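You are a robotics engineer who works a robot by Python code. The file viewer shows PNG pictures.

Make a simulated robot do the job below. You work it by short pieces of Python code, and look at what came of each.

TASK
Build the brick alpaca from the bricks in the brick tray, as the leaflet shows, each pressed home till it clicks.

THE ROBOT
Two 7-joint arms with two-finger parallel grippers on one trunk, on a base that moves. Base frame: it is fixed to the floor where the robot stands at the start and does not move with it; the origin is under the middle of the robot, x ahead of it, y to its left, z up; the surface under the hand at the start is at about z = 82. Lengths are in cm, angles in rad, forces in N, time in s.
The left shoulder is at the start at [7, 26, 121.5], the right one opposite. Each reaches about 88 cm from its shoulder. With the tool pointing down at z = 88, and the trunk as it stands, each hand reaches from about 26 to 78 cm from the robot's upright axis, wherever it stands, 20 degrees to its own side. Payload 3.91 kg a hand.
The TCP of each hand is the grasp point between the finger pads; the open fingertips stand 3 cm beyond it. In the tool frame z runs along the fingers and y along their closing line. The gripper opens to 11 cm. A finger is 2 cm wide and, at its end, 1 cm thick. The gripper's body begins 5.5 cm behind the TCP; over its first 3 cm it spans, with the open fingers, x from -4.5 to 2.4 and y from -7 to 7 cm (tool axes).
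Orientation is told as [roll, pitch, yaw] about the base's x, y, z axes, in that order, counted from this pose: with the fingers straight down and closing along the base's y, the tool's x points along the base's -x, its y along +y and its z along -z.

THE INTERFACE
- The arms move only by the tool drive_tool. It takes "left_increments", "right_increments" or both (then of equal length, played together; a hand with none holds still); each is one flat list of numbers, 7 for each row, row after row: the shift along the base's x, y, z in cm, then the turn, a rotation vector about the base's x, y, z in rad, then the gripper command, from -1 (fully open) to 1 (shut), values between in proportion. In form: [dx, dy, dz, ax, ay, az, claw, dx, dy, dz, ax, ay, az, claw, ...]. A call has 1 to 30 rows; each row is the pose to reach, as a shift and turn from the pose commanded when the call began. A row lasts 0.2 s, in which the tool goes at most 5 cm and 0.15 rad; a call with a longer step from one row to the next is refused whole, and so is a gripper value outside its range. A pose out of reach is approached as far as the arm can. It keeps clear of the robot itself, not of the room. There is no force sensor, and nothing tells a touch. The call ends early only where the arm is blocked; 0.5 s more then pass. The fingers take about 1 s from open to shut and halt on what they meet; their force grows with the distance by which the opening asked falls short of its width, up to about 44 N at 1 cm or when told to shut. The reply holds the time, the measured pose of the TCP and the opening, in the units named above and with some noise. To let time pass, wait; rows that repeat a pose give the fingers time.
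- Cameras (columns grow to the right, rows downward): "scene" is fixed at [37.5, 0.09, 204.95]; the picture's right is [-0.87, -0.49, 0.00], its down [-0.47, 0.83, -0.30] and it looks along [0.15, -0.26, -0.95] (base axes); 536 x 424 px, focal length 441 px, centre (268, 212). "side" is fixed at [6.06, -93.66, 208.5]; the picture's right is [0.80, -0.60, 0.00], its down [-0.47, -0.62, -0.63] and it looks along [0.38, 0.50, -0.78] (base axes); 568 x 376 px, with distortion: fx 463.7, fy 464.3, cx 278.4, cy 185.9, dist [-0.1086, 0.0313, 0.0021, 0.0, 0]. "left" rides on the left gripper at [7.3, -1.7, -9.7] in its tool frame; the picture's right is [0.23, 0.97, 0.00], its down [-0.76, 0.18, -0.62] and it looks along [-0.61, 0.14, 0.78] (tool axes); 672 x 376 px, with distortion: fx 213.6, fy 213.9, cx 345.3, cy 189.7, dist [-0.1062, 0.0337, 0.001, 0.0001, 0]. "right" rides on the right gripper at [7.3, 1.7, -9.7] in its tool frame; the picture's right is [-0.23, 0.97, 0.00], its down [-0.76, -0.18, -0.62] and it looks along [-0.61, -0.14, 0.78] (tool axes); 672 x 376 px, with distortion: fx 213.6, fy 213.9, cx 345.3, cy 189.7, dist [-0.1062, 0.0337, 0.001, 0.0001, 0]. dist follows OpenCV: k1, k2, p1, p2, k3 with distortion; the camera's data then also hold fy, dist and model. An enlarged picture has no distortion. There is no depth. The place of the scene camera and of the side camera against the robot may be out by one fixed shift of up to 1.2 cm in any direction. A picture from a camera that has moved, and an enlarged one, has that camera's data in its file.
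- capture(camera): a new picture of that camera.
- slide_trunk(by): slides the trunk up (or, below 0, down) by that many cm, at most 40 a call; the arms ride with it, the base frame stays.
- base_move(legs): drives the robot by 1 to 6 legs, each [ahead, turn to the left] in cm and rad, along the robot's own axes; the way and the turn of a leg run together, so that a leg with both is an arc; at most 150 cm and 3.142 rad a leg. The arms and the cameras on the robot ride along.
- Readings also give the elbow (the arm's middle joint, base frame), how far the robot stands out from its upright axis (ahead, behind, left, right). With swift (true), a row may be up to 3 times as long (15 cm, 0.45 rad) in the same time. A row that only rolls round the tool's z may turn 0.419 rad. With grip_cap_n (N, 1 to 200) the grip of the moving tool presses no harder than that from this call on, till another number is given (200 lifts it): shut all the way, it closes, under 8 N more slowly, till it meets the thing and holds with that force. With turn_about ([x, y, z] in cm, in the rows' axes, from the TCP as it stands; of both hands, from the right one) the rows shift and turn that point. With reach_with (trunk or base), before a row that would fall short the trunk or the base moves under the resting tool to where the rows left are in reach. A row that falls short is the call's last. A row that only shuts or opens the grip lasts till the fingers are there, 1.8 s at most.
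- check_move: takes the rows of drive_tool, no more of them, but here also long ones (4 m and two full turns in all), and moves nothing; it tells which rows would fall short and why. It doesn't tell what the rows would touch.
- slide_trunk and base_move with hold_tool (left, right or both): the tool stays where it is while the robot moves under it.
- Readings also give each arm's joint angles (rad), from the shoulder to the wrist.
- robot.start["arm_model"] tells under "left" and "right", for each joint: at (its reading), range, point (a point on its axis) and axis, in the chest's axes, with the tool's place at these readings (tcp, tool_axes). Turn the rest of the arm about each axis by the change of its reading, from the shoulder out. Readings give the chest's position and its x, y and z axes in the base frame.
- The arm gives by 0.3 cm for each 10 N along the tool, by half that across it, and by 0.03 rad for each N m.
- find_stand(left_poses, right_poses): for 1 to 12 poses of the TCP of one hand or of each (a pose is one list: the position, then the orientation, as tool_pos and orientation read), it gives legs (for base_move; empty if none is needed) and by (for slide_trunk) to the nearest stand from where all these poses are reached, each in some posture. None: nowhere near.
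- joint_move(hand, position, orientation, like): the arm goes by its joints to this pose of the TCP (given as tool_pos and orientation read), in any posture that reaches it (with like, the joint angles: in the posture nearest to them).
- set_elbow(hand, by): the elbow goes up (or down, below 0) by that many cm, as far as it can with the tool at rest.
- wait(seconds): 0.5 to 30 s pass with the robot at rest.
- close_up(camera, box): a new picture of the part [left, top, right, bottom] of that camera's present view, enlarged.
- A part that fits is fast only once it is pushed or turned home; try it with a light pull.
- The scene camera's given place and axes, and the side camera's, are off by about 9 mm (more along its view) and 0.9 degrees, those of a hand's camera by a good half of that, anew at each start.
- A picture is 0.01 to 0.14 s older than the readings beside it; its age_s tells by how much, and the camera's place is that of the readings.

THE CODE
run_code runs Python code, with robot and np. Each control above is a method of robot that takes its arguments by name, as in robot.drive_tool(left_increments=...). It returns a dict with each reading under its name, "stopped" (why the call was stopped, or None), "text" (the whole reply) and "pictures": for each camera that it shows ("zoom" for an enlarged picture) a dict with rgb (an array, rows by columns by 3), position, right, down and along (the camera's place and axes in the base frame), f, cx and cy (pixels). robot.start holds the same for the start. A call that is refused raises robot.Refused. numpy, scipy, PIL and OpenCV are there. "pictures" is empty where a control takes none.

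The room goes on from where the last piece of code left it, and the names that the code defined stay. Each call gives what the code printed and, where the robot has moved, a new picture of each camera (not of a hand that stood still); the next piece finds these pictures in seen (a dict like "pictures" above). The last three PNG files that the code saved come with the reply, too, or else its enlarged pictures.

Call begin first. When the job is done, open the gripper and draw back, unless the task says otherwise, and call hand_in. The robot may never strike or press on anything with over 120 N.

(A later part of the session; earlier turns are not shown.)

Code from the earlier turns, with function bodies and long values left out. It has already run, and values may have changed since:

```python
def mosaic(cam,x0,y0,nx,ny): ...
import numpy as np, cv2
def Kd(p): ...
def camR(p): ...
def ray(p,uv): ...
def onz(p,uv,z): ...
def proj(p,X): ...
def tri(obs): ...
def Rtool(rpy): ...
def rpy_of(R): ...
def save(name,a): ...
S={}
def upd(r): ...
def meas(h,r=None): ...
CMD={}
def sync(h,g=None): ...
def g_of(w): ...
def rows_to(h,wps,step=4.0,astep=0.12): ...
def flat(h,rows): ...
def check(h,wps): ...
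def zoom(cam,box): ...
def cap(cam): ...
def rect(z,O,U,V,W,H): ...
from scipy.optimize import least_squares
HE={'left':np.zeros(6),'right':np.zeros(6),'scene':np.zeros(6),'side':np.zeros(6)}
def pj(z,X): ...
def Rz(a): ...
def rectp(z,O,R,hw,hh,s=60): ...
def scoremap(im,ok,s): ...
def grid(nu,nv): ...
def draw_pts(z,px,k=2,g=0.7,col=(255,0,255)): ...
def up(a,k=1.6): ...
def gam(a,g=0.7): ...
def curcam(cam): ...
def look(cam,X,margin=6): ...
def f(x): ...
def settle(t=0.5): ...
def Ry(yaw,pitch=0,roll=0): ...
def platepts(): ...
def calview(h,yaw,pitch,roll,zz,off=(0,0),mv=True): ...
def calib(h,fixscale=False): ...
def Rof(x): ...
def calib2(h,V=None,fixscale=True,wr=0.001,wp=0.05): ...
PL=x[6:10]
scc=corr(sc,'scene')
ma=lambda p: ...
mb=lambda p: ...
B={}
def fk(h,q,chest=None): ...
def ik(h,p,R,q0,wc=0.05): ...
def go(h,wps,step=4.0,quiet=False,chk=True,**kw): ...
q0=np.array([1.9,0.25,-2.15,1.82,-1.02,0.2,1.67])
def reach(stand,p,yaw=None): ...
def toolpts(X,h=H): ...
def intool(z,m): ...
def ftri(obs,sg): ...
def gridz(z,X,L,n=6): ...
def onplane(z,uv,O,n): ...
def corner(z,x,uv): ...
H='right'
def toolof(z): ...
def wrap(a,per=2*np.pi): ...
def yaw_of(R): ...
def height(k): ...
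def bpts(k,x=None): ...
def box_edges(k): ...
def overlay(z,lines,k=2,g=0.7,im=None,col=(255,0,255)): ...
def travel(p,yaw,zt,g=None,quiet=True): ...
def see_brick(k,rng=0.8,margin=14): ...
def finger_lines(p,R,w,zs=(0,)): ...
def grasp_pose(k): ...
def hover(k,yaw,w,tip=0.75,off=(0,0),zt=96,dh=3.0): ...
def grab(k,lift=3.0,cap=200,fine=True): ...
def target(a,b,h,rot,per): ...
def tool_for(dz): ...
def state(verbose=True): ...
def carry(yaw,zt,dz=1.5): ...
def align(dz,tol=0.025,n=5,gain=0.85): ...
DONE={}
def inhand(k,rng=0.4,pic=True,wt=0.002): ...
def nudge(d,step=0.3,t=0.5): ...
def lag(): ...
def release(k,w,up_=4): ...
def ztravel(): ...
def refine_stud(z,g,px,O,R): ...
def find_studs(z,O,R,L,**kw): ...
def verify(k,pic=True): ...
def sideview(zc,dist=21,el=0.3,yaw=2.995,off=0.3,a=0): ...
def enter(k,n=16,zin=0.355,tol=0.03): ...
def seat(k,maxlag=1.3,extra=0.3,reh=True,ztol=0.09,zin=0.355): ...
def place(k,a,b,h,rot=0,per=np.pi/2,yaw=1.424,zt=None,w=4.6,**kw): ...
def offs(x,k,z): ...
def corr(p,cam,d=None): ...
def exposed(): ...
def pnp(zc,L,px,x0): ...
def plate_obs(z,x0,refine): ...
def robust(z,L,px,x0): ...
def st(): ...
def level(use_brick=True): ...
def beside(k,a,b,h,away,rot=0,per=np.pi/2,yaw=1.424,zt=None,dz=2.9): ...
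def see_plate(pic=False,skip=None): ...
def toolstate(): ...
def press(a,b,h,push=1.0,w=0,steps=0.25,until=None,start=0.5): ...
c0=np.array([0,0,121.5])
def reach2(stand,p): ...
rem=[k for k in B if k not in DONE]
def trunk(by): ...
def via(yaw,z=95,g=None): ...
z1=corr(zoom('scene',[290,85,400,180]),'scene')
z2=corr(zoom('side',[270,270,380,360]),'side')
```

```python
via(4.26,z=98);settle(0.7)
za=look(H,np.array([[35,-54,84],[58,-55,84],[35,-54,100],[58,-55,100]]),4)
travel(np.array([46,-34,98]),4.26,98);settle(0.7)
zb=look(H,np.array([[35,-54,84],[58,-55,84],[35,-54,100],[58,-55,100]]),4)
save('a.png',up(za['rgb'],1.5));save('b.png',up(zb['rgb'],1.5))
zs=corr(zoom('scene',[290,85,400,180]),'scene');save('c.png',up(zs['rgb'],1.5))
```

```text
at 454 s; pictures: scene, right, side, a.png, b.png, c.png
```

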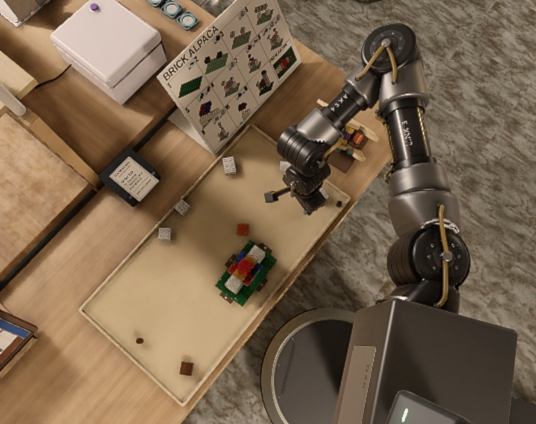

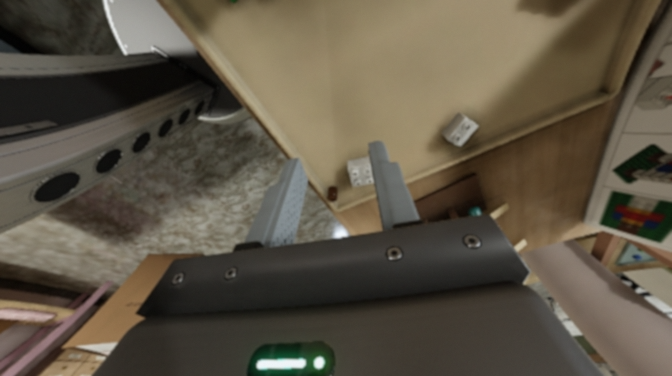

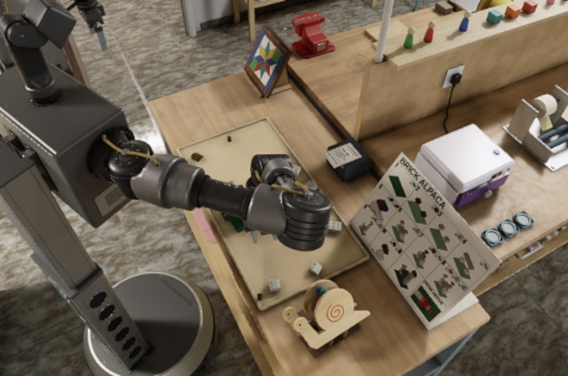

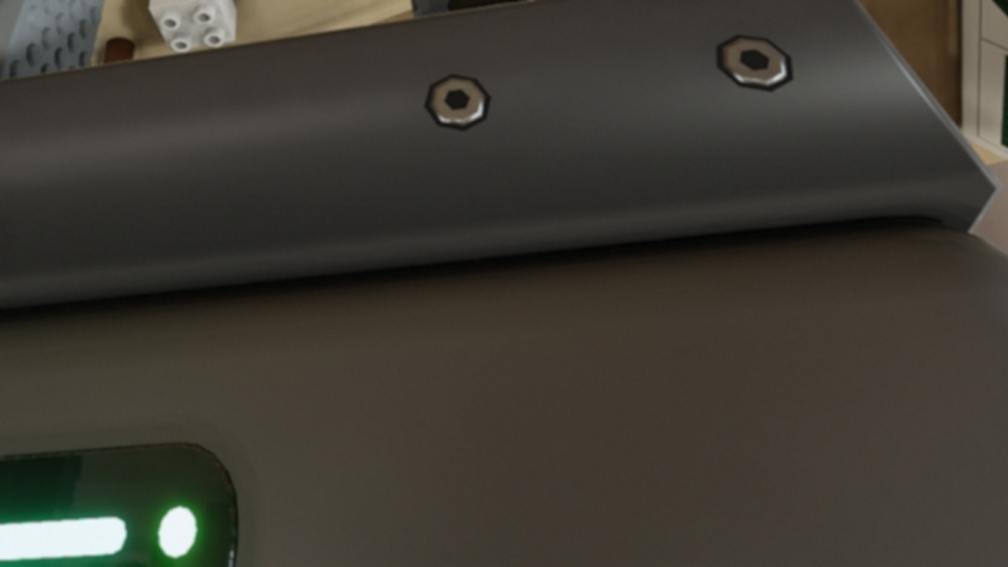

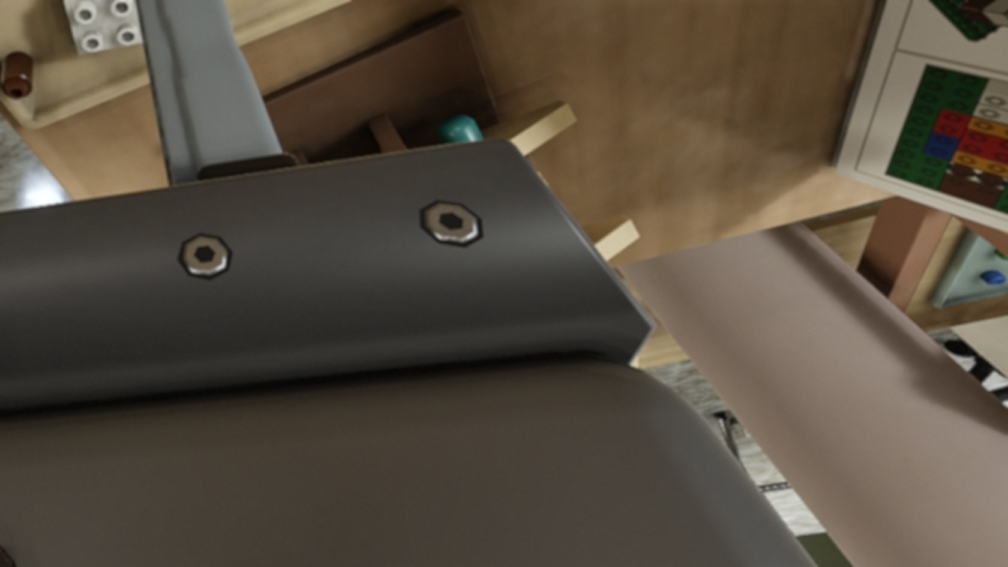

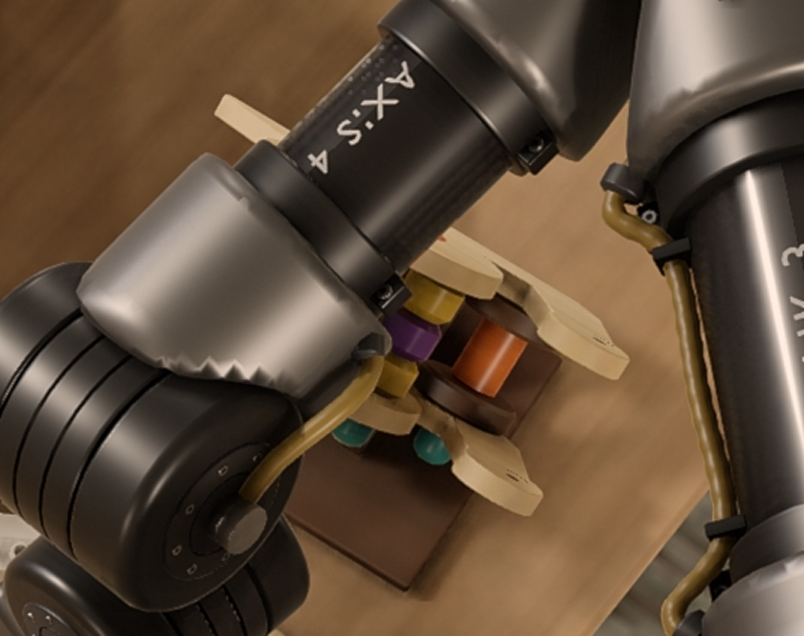

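```python
kn=np.array([B['wB']['x'][:3],B['eA']['x'][:3]])
obs=np.array([(111,80),(21,152)])/1.5
d=least_squares(lambda d:np.r_[(pj(corr(z2['raw'],'side',d),kn)-obs).ravel(),d[:3]/0.9,d[3:]/0.016],np.zeros(6)).x
z2c=corr(z2['raw'],'side',d);HE['side']=d
print('far tail',tri([(z1,np.array((222,100))/1.5),(z2c,np.array((695,258))/1.5)]),tri([(zb,np.array((633,225))/1.5),(z2c,np.array((695,258))/1.5)]))
print('near tail',tri([(zb,np.array((570,112))/1.5),(z2c,np.array((613,208))/1.5)]))
print('near eye',tri([(z1,np.array((516,476))/1.5),(z2c,np.array((196,275))/1.5)]))
print('far eye',tri([(z1,np.array((604,338))/1.5),(z2c,np.array((268,341))/1.5)]))
A=tri([(zb,np.array((570,112))/1.5),(z2c,np.array((613,208))/1.5)])[0];E=tri([(z1,np.array((516,476))/1.5),(z2c,np.array((196,275))/1.5)])[0]
n=np.cross(A-E,[0,0,1]);n/=np.linalg.norm(n)
print('near wheel',onplane(z2c,np.array([(290,180),(330,100),(415,62),(490,90)])/1.5,E,n))
```

```text
far tail (array([ 57.021, -66.772,  88.825]), [0.21395405820432994, 0.21395405820431596]) (array([ 57.245, -66.734,  88.43 ]), [0.154692781932568, 0.15469278193259806])
near tail (array([ 57.62 , -61.785,  84.621]), [0.08924681097330936, 0.08924681097329208])
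near eye (array([ 37.822, -55.16 ,  92.466]), [0.17951737993077338, 0.179517379930777])
far eye (array([ 37.362, -60.439,  96.257]), [0.20665075028742175, 0.20665075028743107])
near wheel [[ 41.819 -56.498  99.122]
 [ 43.176 -56.952 105.459]
 [ 46.564 -58.085 106.486]
 [ 50.108 -59.271 101.702]]
at 454 s; pictures: none, as the robot has not moved
```

```python
z=hover('wB',4.26,4.4,tip=0.5,zt=96,dh=4)
print(S['r']['right_elbow'],meas(H)[0])
```

```text
wB seen [ 42.887 -42.515  85.045   1.124] d [ 0.042 -0.01   0.095  0.003] n 4 rms 0.05 score 0.83
joints [1.504, 1.522, -2.283, 2.155, -0.885, -0.405, -1.948]
[33.44, -58.85, 131.12] [ 42.91 -42.51  90.13]
at 457 s; pictures: scene, right, side, hover.png
```

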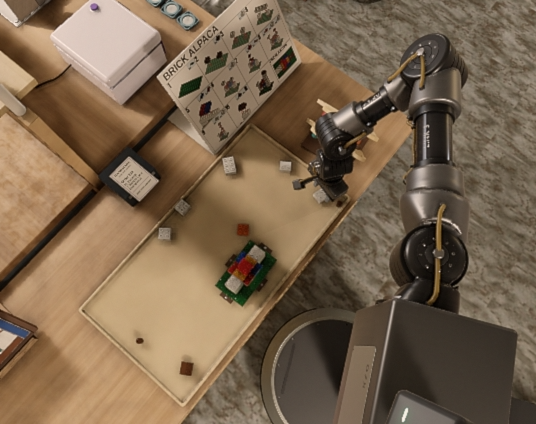

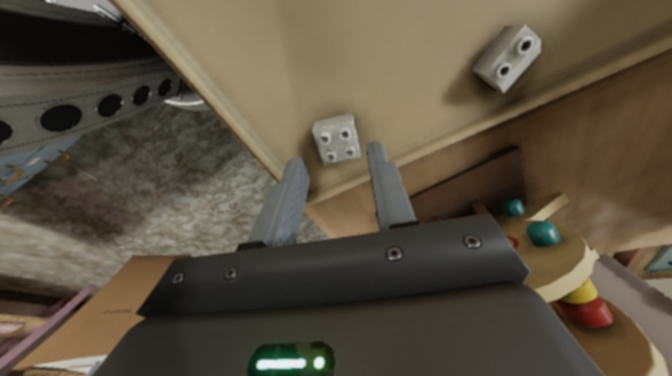

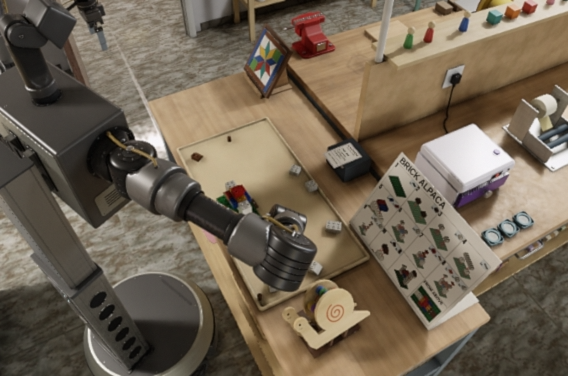

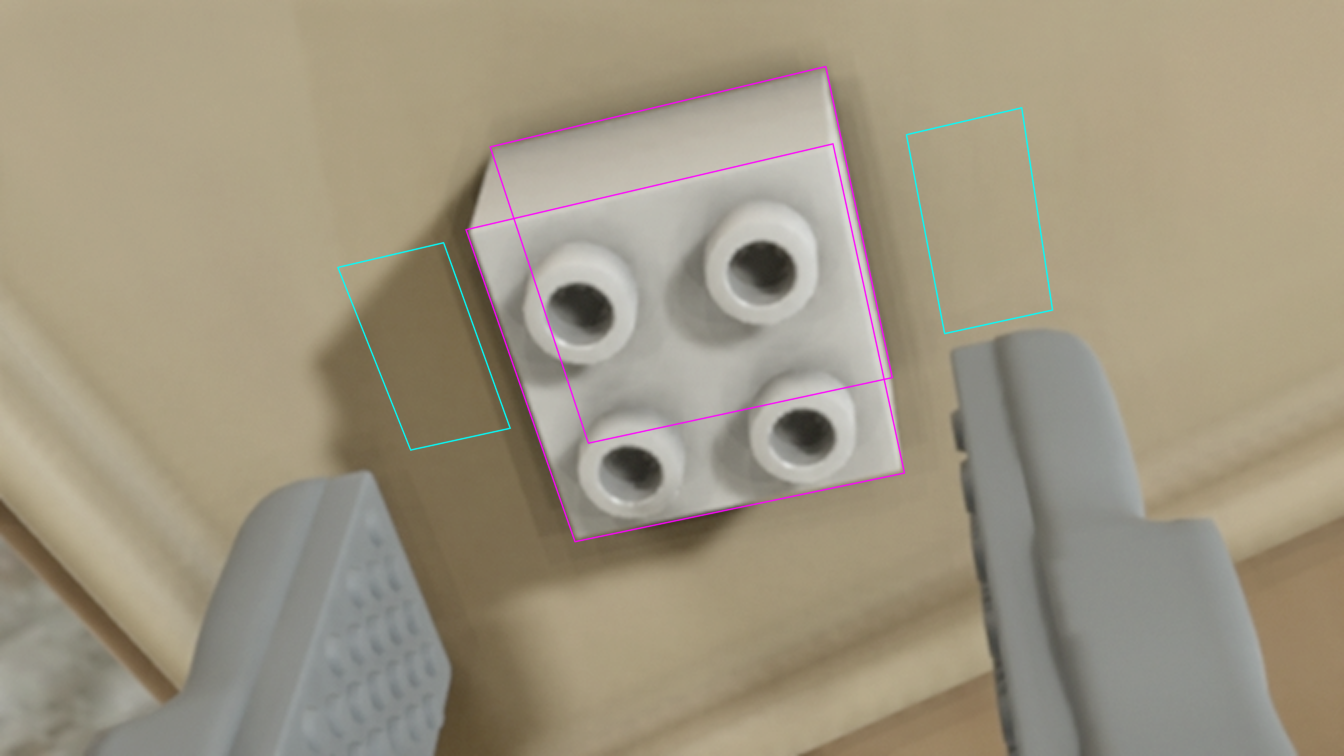

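```python
def beside(k,a,b,h,away,rot=0,per=np.pi/2,yaw=1.424,zt=None,dz=2.9,low=0.8):
    away=np.array(away,float)
    target(a+away[0],b+away[1],h,rot,per)
    carry(yaw,zt or ztravel(),dz=dz);inhand(k,pic=False)
    e=align(dz-0.3,tol=0.06,n=2,gain=0.7)
    nudge([0,0,-(e[2]-low)],step=0.5)
    target(a,b,h,rot,per)
grab('wB',lift=5)
via(4.4)
beside('wB',-4.8,0,9.6,[-0.15,0],yaw=4.566,dz=1.6,low=0.52)
seat('wB',zin=0.34);release('wB',4.4)
```

```text
wB seen [ 42.849 -42.484  85.039   1.122] d [-0.039  0.031 -0.007 -0.002] n 4 rms 0.07 score 0.74
 grasp err [ 0.075  0.049 -0.204] 0.002
wB seen [ 42.815 -42.519  84.966   1.12 ] d [-0.033 -0.035 -0.072 -0.002] n 4 rms 0.09 score 0.73
 before grip t [-0.009 -0.022  1.198]
 inhand t [-0.063  0.041  1.164] up [0.002 0.   ] yaw -0.001 n 4 rms 0.19 sc 0.75 w 3.07
 inhand t [-0.058  0.033  1.171] up [ 0.002 -0.001] yaw -0.0 n 4 rms 0.22 sc 0.88 w 3.03
 brick-target mm [-0.86   1.561 18.062] yaw -1 tooltilt [-3. -1.] | n 6+14 rms 0.19 | read-cmd mm [-3.182 -0.986  2.001]
 brick-target mm [-0.104  0.408 12.819] yaw -1 tooltilt [-3. -0.] | n 7+14 rms 0.18 | read-cmd mm [-1.209 -1.021  1.46 ]
 brick-target mm [-1.024  0.186  4.657] yaw -1 tooltilt [-3. -1.] | n 5+12 rms 0.17 | read-cmd mm [-1.391 -0.34   0.831]
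 brick-target mm [-0.939 -0.024  4.607] yaw -1 tooltilt [-3. -1.] | n 8+11 rms 0.14 | read-cmd mm [-1.435 -0.687  1.029]
 brick-target mm [ 0.227 -0.266  4.444] yaw -0 tooltilt [-3. -1.] | n 8+12 rms 0.17 | read-cmd mm [-1.025  0.119  0.798]
 brick-target mm [-0.256  0.435  4.242] yaw -1 tooltilt [-3. -1.] | n 6+12 rms 0.17 | read-cmd mm [-0.124 -0.321  2.675]
 brick-target mm [-0.292  0.431  4.269] yaw -1 tooltilt [-3. -1.] | n 5+12 rms 0.16 | read-cmd mm [-0.254 -0.369  2.973]
 brick-target mm [-0.13   0.256  3.269] yaw -1 tooltilt [-3. -1.] | n 6+14 rms 0.21 | read-cmd mm [-1.85  -0.954  2.355]
 inhand t [-0.057  0.033  1.173] up [ 0.002 -0.001] yaw -0.0 n 4 rms 0.24 sc 0.87 w 3.03
 brick-target mm [-0.089  0.255  2.909] yaw -1 tooltilt [-2. -0.] | n 5+14 rms 0.21 | read-cmd mm [-1.877 -0.924  4.483]
 inhand t [-0.057  0.033  1.172] up [ 0.002 -0.001] yaw -0.0 n 4 rms 0.23 sc 0.87 w 3.03
 brick-target mm [-0.094  0.25   2.489] yaw -0 tooltilt [-2.  1.] | n 5+12 rms 0.14 | read-cmd mm [-2.123 -1.045  4.202]
 inhand t [-0.059  0.033  1.174] up [ 0.002 -0.   ] yaw -0.0 n 4 rms 0.28 sc 0.87 w 3.03
 brick-target mm [-0.086  0.218 -0.184] yaw 1 tooltilt [-1.  1.] | n 4+12 rms 0.16 | read-cmd mm [-1.873 -1.613  5.862]
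 brick-target mm [-0.016  0.218 -0.22 ] yaw 1 tooltilt [2. 0.] | n 3+12 rms 0.16 | read-cmd mm [-3.223  0.035  9.332]
VERIFY wB free mm [ 0.162  0.084 -0.097] yaw -1 n 4 rms 0.05
   height only mm [-0.344] rms 0.42
at 484 s; pictures: scene, right, side, inhand.png, verify.png
```

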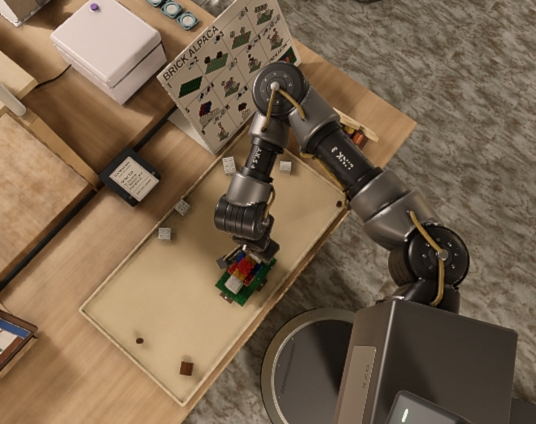

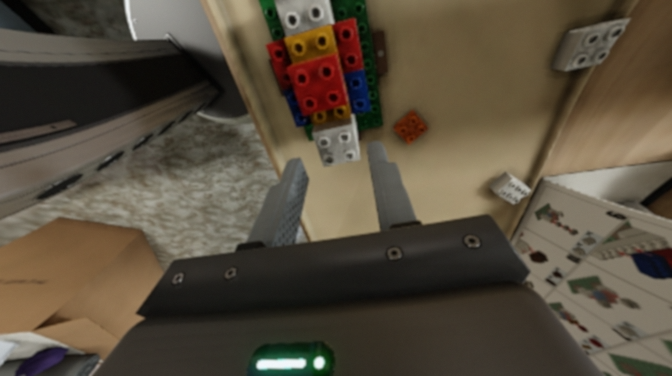

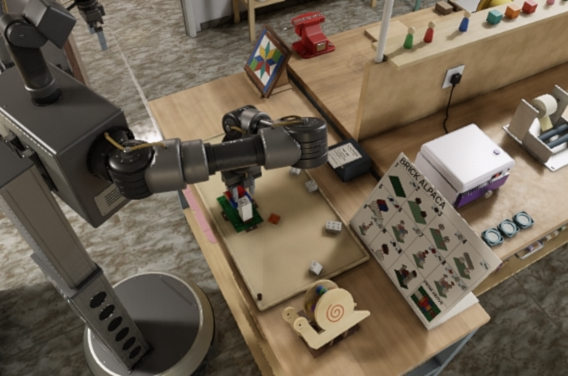

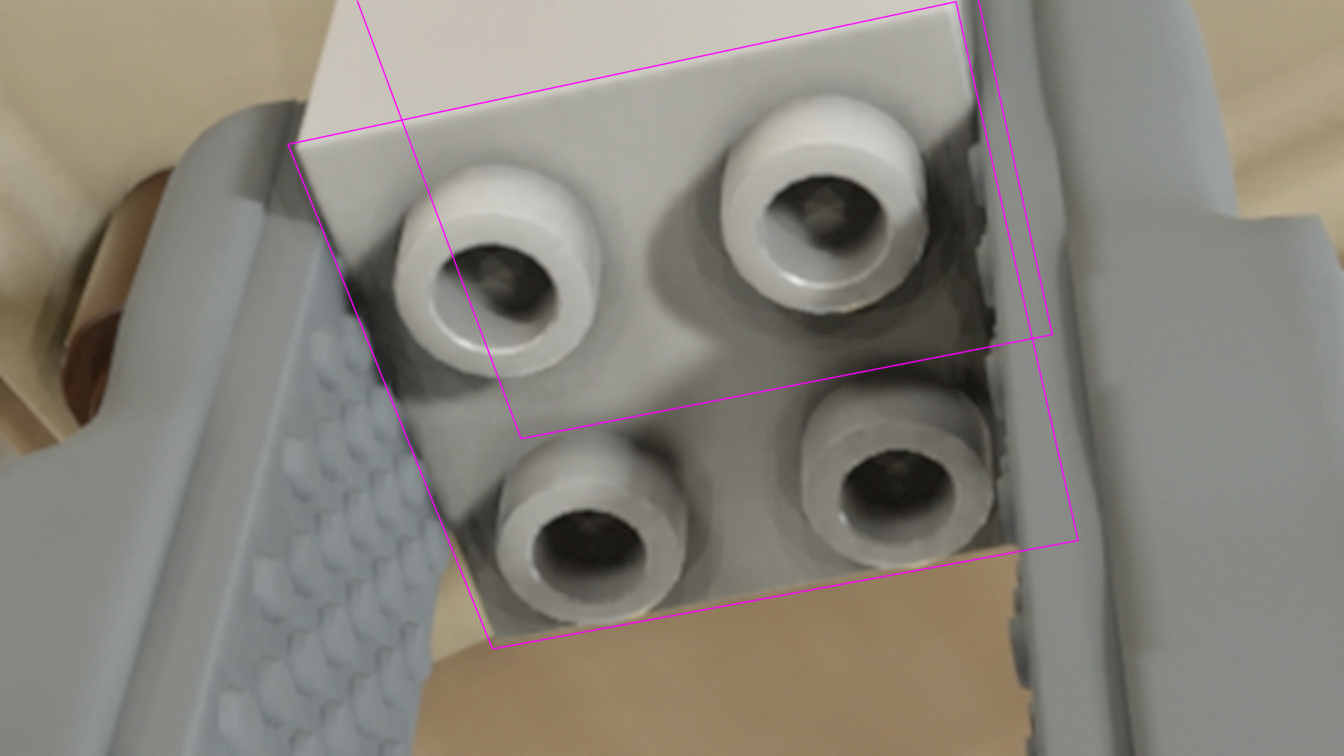

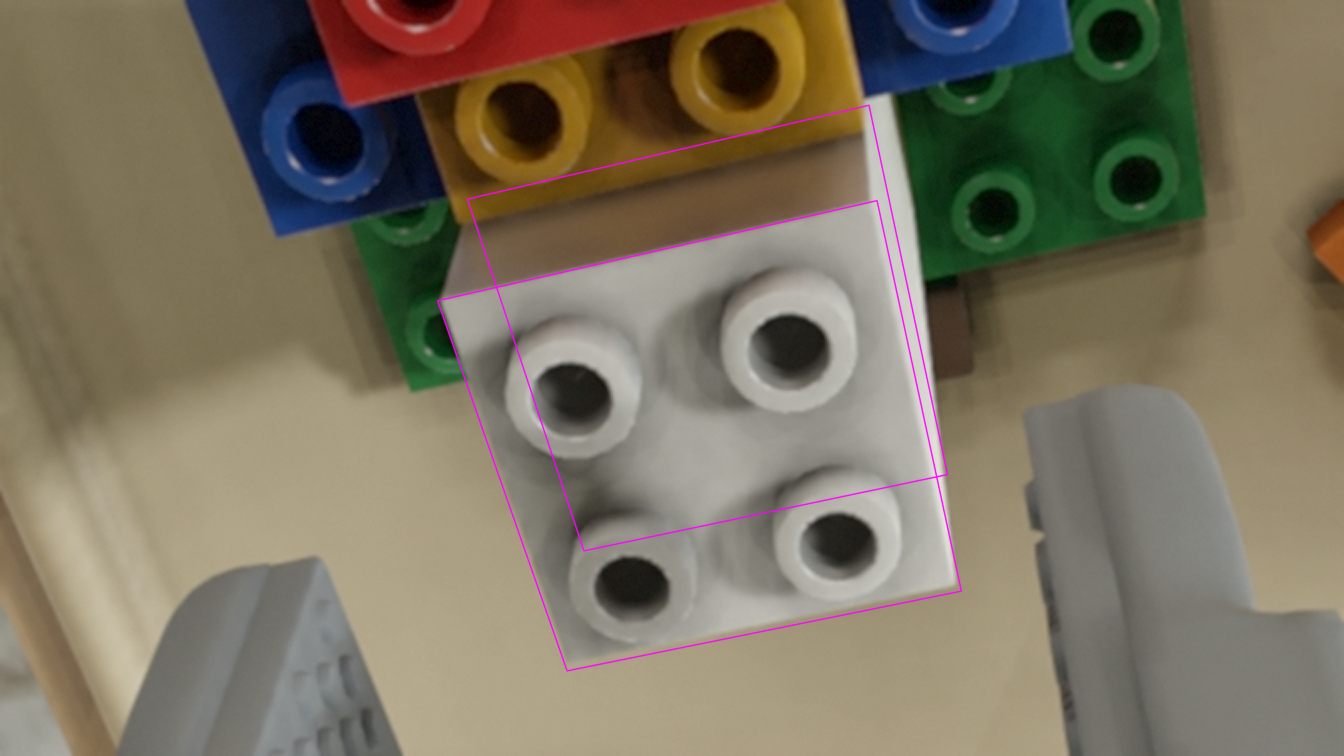

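```python
CMD[H]['p']=CMD[H]['p']+[-0.15,-0.05,0.15]
z=hover('or',5.17,4.4,tip=0.2,zt=ztravel(),dh=4)
save('sidez.png',up(zoom('side',[190,130,340,250])['rgb'],1.5))
```

```text
or seen [ 57.291 -22.809  83.745  -2.681] d [-0.056  0.142  0.075 -0.003] n 4 rms 0.08 score 0.93
joints [1.436, 0.838, -2.063, 1.876, -1.026, -0.26, -2.36]
at 487 s; pictures: scene, right, side, hover.png, sidez.png
```

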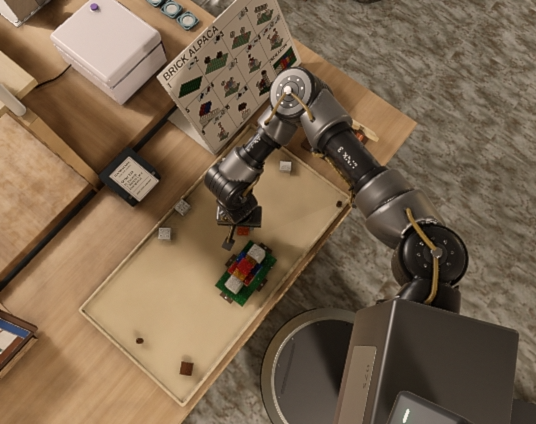

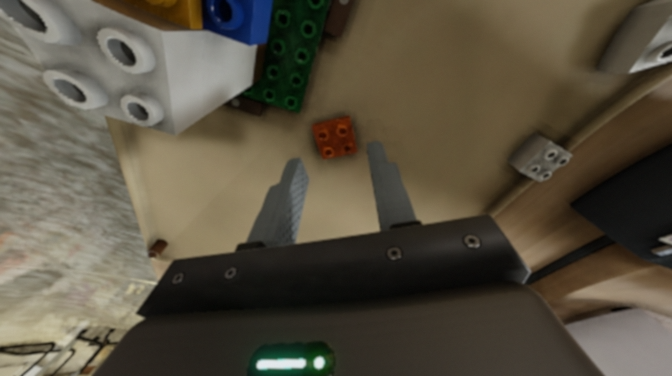

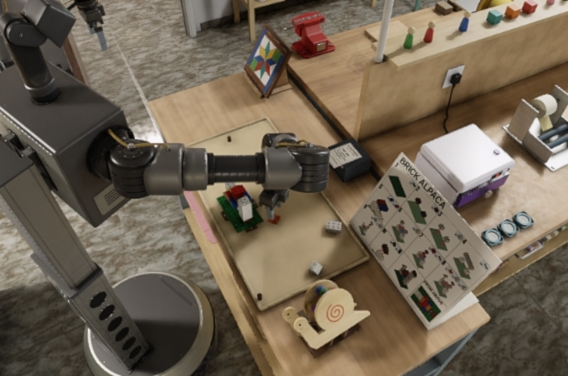

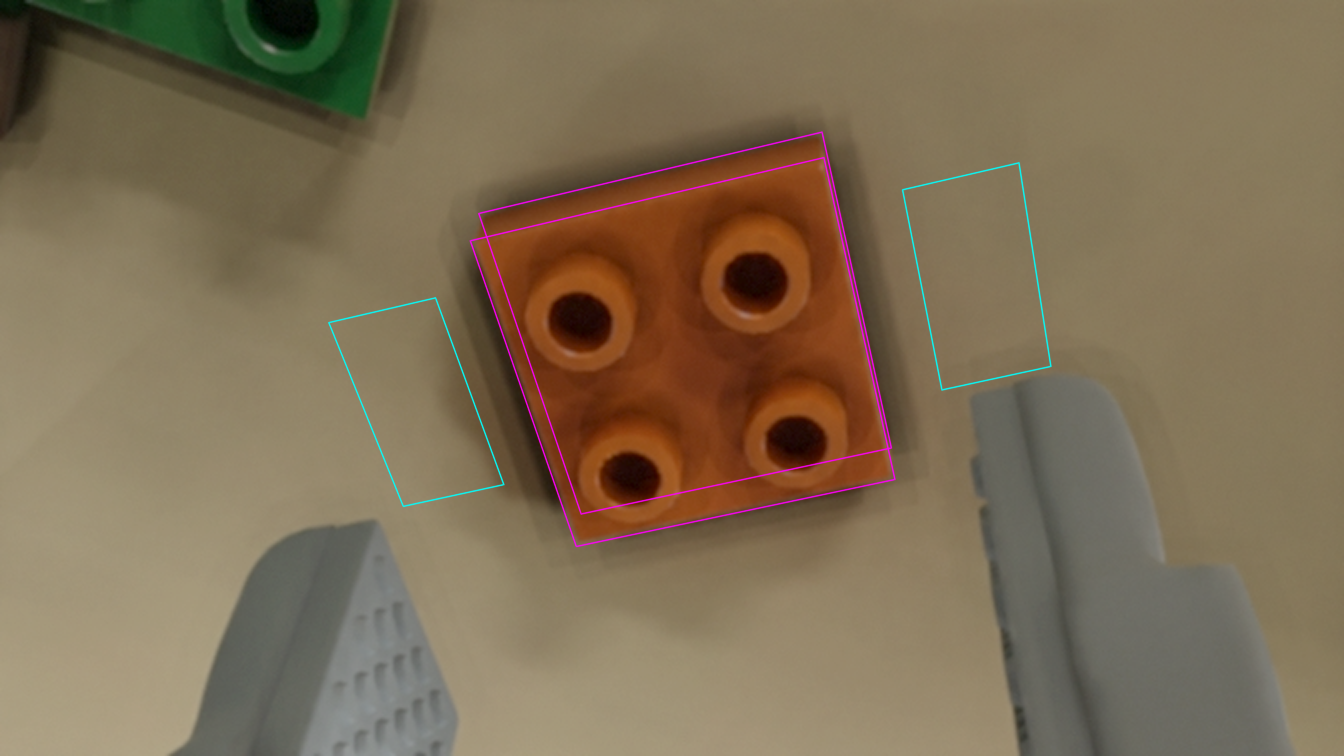

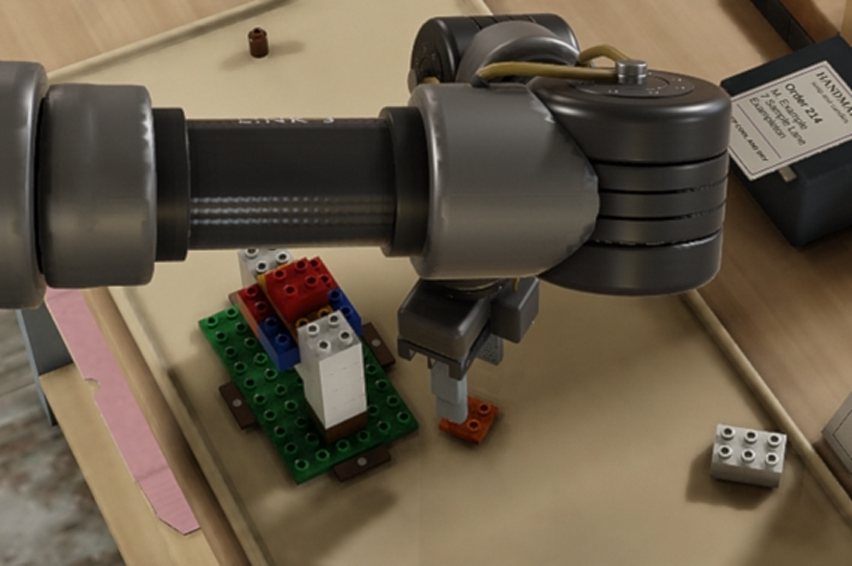

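```python
grab('or',lift=5)
place('or',-4.8,0,10.24,yaw=4.566,zin=0.34,maxlag=1.1,extra=0.2)
```

```text
or seen [ 57.26  -22.735  83.676  -2.68 ] d [-0.032  0.074 -0.069  0.001] n 4 rms 0.09 score 0.86
 grasp err [-0.077 -0.13   0.064] -0.0
or seen [ 57.244 -22.868  83.742  -2.682] d [-0.015 -0.133  0.066 -0.001] n 4 rms 0.15 score 0.87
 before grip t [ 0.039 -0.056  2.183]
 inhand t [0.041 0.042 2.161] up [ 0.001 -0.001] yaw 0.005 n 4 rms 0.2 sc 0.88 w 3.08
 inhand t [0.04  0.041 2.165] up [ 0.002 -0.   ] yaw 0.005 n 4 rms 0.2 sc 0.86 w 3.08
 brick-target mm [ 0.705 -1.007 14.562] yaw 1 tooltilt [ 0. -1.] | n 11+13 rms 0.13 | read-cmd mm [ 0.649  0.186 -0.868]
 brick-target mm [ 0.099 -0.279  7.413] yaw 1 tooltilt [ 0. -1.] | n 12+15 rms 0.16 | read-cmd mm [ 1.342  0.895 -1.16 ]
 brick-target mm [ 0.123 -0.292  7.373] yaw 1 tooltilt [ 0. -1.] | n 12+15 rms 0.16 | read-cmd mm [ 1.342  0.895 -1.16 ]
 brick-target mm [ 0.038 -0.138  4.659] yaw 1 tooltilt [ 1. -1.] | n 10+14 rms 0.15 | read-cmd mm [-0.589 -0.006 -1.948]
 brick-target mm [-0.01   0.112  3.565] yaw -1 tooltilt [ 1. -2.] | n 9+14 rms 0.16 | read-cmd mm [ 1.154  0.609 -1.28 ]
 brick-target mm [0.003 0.158 3.122] yaw -1 tooltilt [ 1. -1.] | n 9+13 rms 0.14 | read-cmd mm [ 1.14   0.647 -0.681]
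 inhand t [0.039 0.041 2.166] up [ 0.002 -0.   ] yaw 0.005 n 4 rms 0.2 sc 0.86 w 3.08
 brick-target mm [-0.005  0.142  2.706] yaw -1 tooltilt [ 1. -0.] | n 9+14 rms 0.16 | read-cmd mm [0.957 0.22  1.605]
 inhand t [0.039 0.041 2.168] up [ 0.001 -0.   ] yaw 0.005 n 4 rms 0.17 sc 0.86 w 3.08
 brick-target mm [0.011 0.151 0.453] yaw -1 tooltilt [1. 0.] | n 8+14 rms 0.15 | read-cmd mm [ 0.111 -0.134  0.681]
 brick-target mm [ 0.043  0.188 -0.294] yaw -1 tooltilt [3. 0.] | n 6+14 rms 0.18 | read-cmd mm [-0.424  0.749  3.247]
VERIFY or free mm [ 0.139  0.107 -0.179] yaw -1 n 4 rms 0.12
   height only mm [-0.388] rms 0.52
at 508 s; pictures: scene, right, side, inhand.png, verify.png
```

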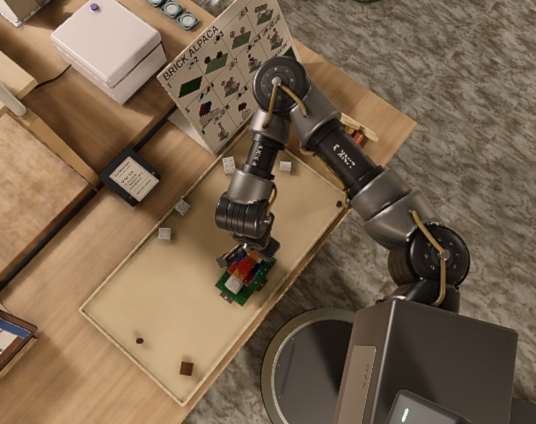

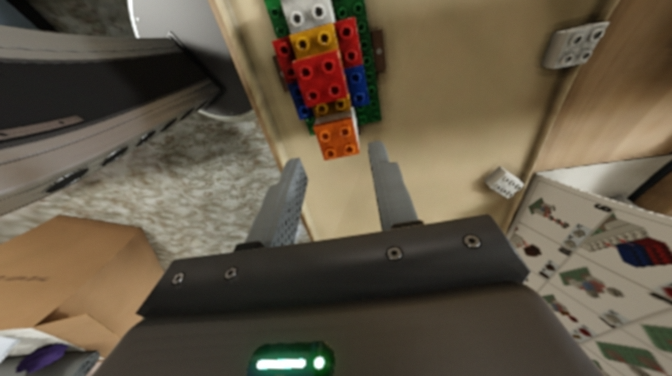

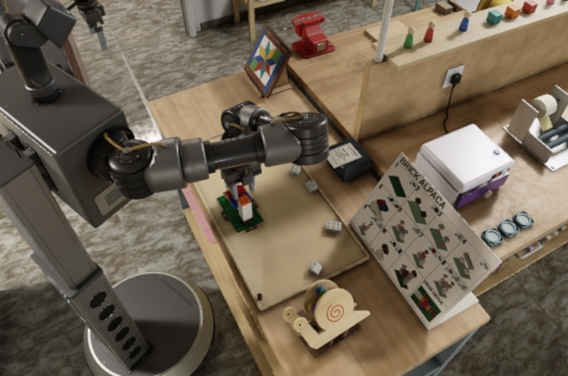

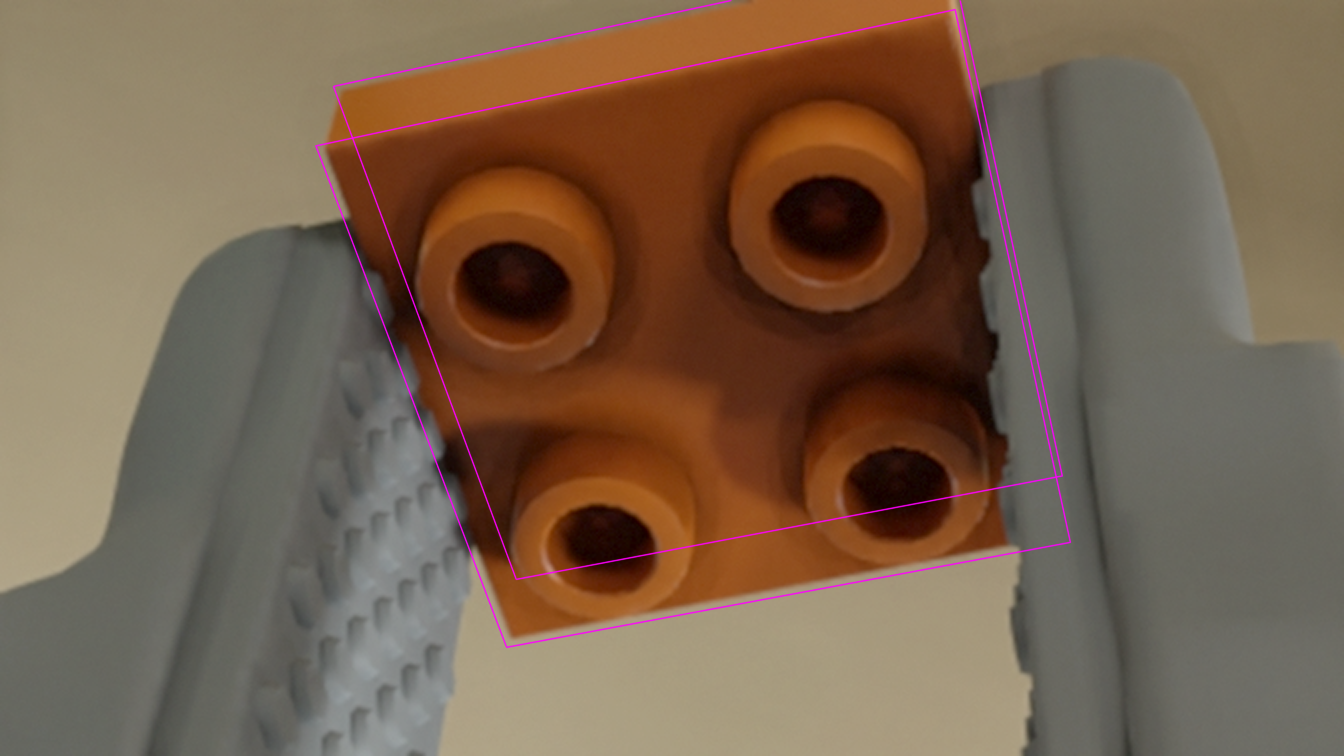

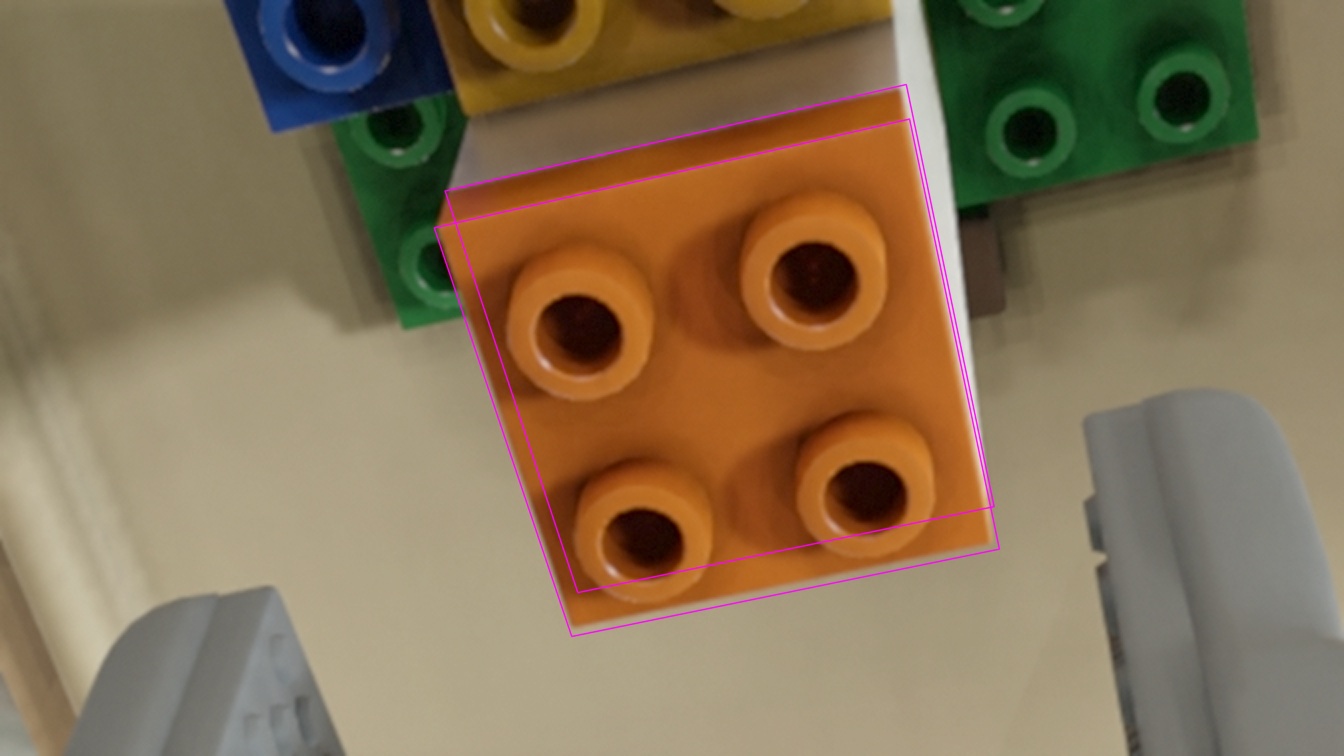

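```python
via(4.8,z=96)
z=hover('wS',5.13,4.4,tip=0.5,off=(0.2,0),zt=94,dh=4)
print(S['r']['right_elbow'],meas(H)[0])
```

```text
wS seen [ 55.849 -44.726  85.035  -1.153] d [ 0.01   0.066  0.085 -0.   ] n 2 rms 0.07 score 0.9
joints [1.524, 1.323, -2.173, 1.74, -0.925, -0.113, -2.925]
[40.72, -55.5, 130.91] [ 56.04 -44.72  90.  ]
at 513 s; pictures: scene, right, side, hover.png
```

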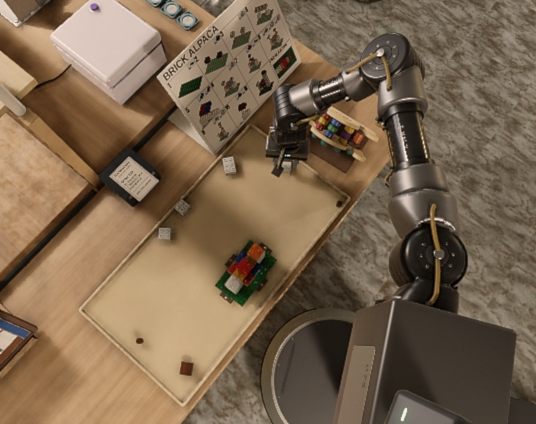

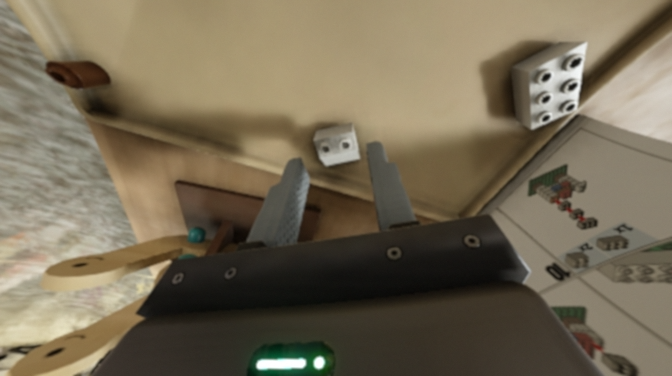

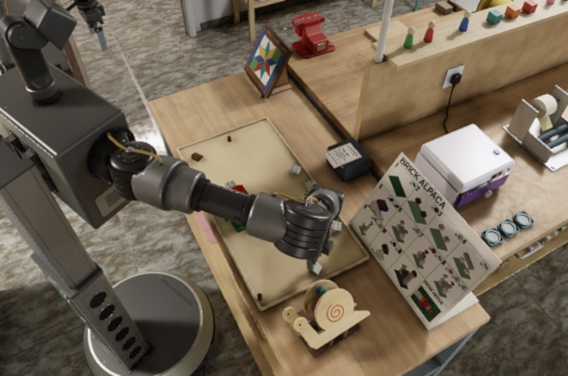

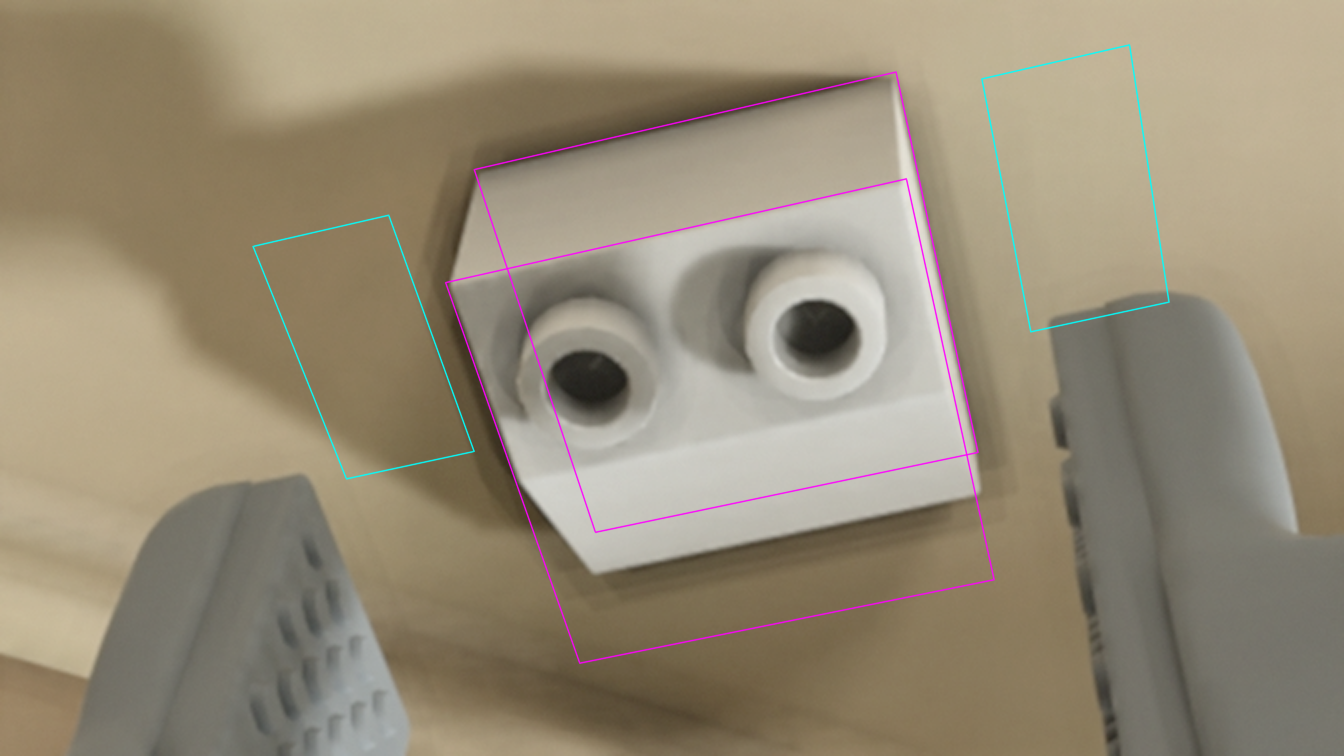

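```python
grab('wS',lift=5)
via(3.6,z=96)
target(5.6,0,9.6,0,2*np.pi)
carry(1.424,ztravel())
for i in range(3): inhand('wS')
align(0.7,tol=0.08,n=2,gain=0.7);see_plate(True);
```

```text
wS seen [ 55.845 -44.728  85.036  -1.151] d [-0.004 -0.002  0.001  0.002] n 2 rms 0.04 score 0.82
 grasp err [-0.064 -0.06   0.041] 0.001
wS seen [ 55.828 -44.649  84.987  -1.151] d [-0.017  0.079 -0.049 -0.   ] n 2 rms 0.02 score 0.83
 before grip t [0.201 0.    1.224]
 inhand t [0.182 0.035 1.22 ] up [0. 0.] yaw 0.011 n 2 rms 0.05 sc 0.86 w 3.01
 inhand t [0.185 0.036 1.217] up [-0.  0.] yaw 0.01 n 2 rms 0.03 sc 0.91 w 3.01
 inhand t [0.187 0.037 1.214] up [-0.  0.] yaw 0.011 n 2 rms 0.03 sc 0.91 w 3.01
 inhand t [0.189 0.037 1.212] up [-0.  0.] yaw 0.011 n 2 rms 0.03 sc 0.91 w 3.01
 brick-target mm [ 1.405 -0.286 15.939] yaw 3 tooltilt [ 1. -1.] | n 7+13 rms 0.14 | read-cmd mm [ 0.469  1.798 -1.42 ]
 brick-target mm [ 0.187 -0.158  7.01 ] yaw 3 tooltilt [ 2. -2.] | n 5+13 rms 0.13 | read-cmd mm [ 0.215  2.104 -0.768]
at 530 s; pictures: scene, right, side, inhand.png, plate.png
```

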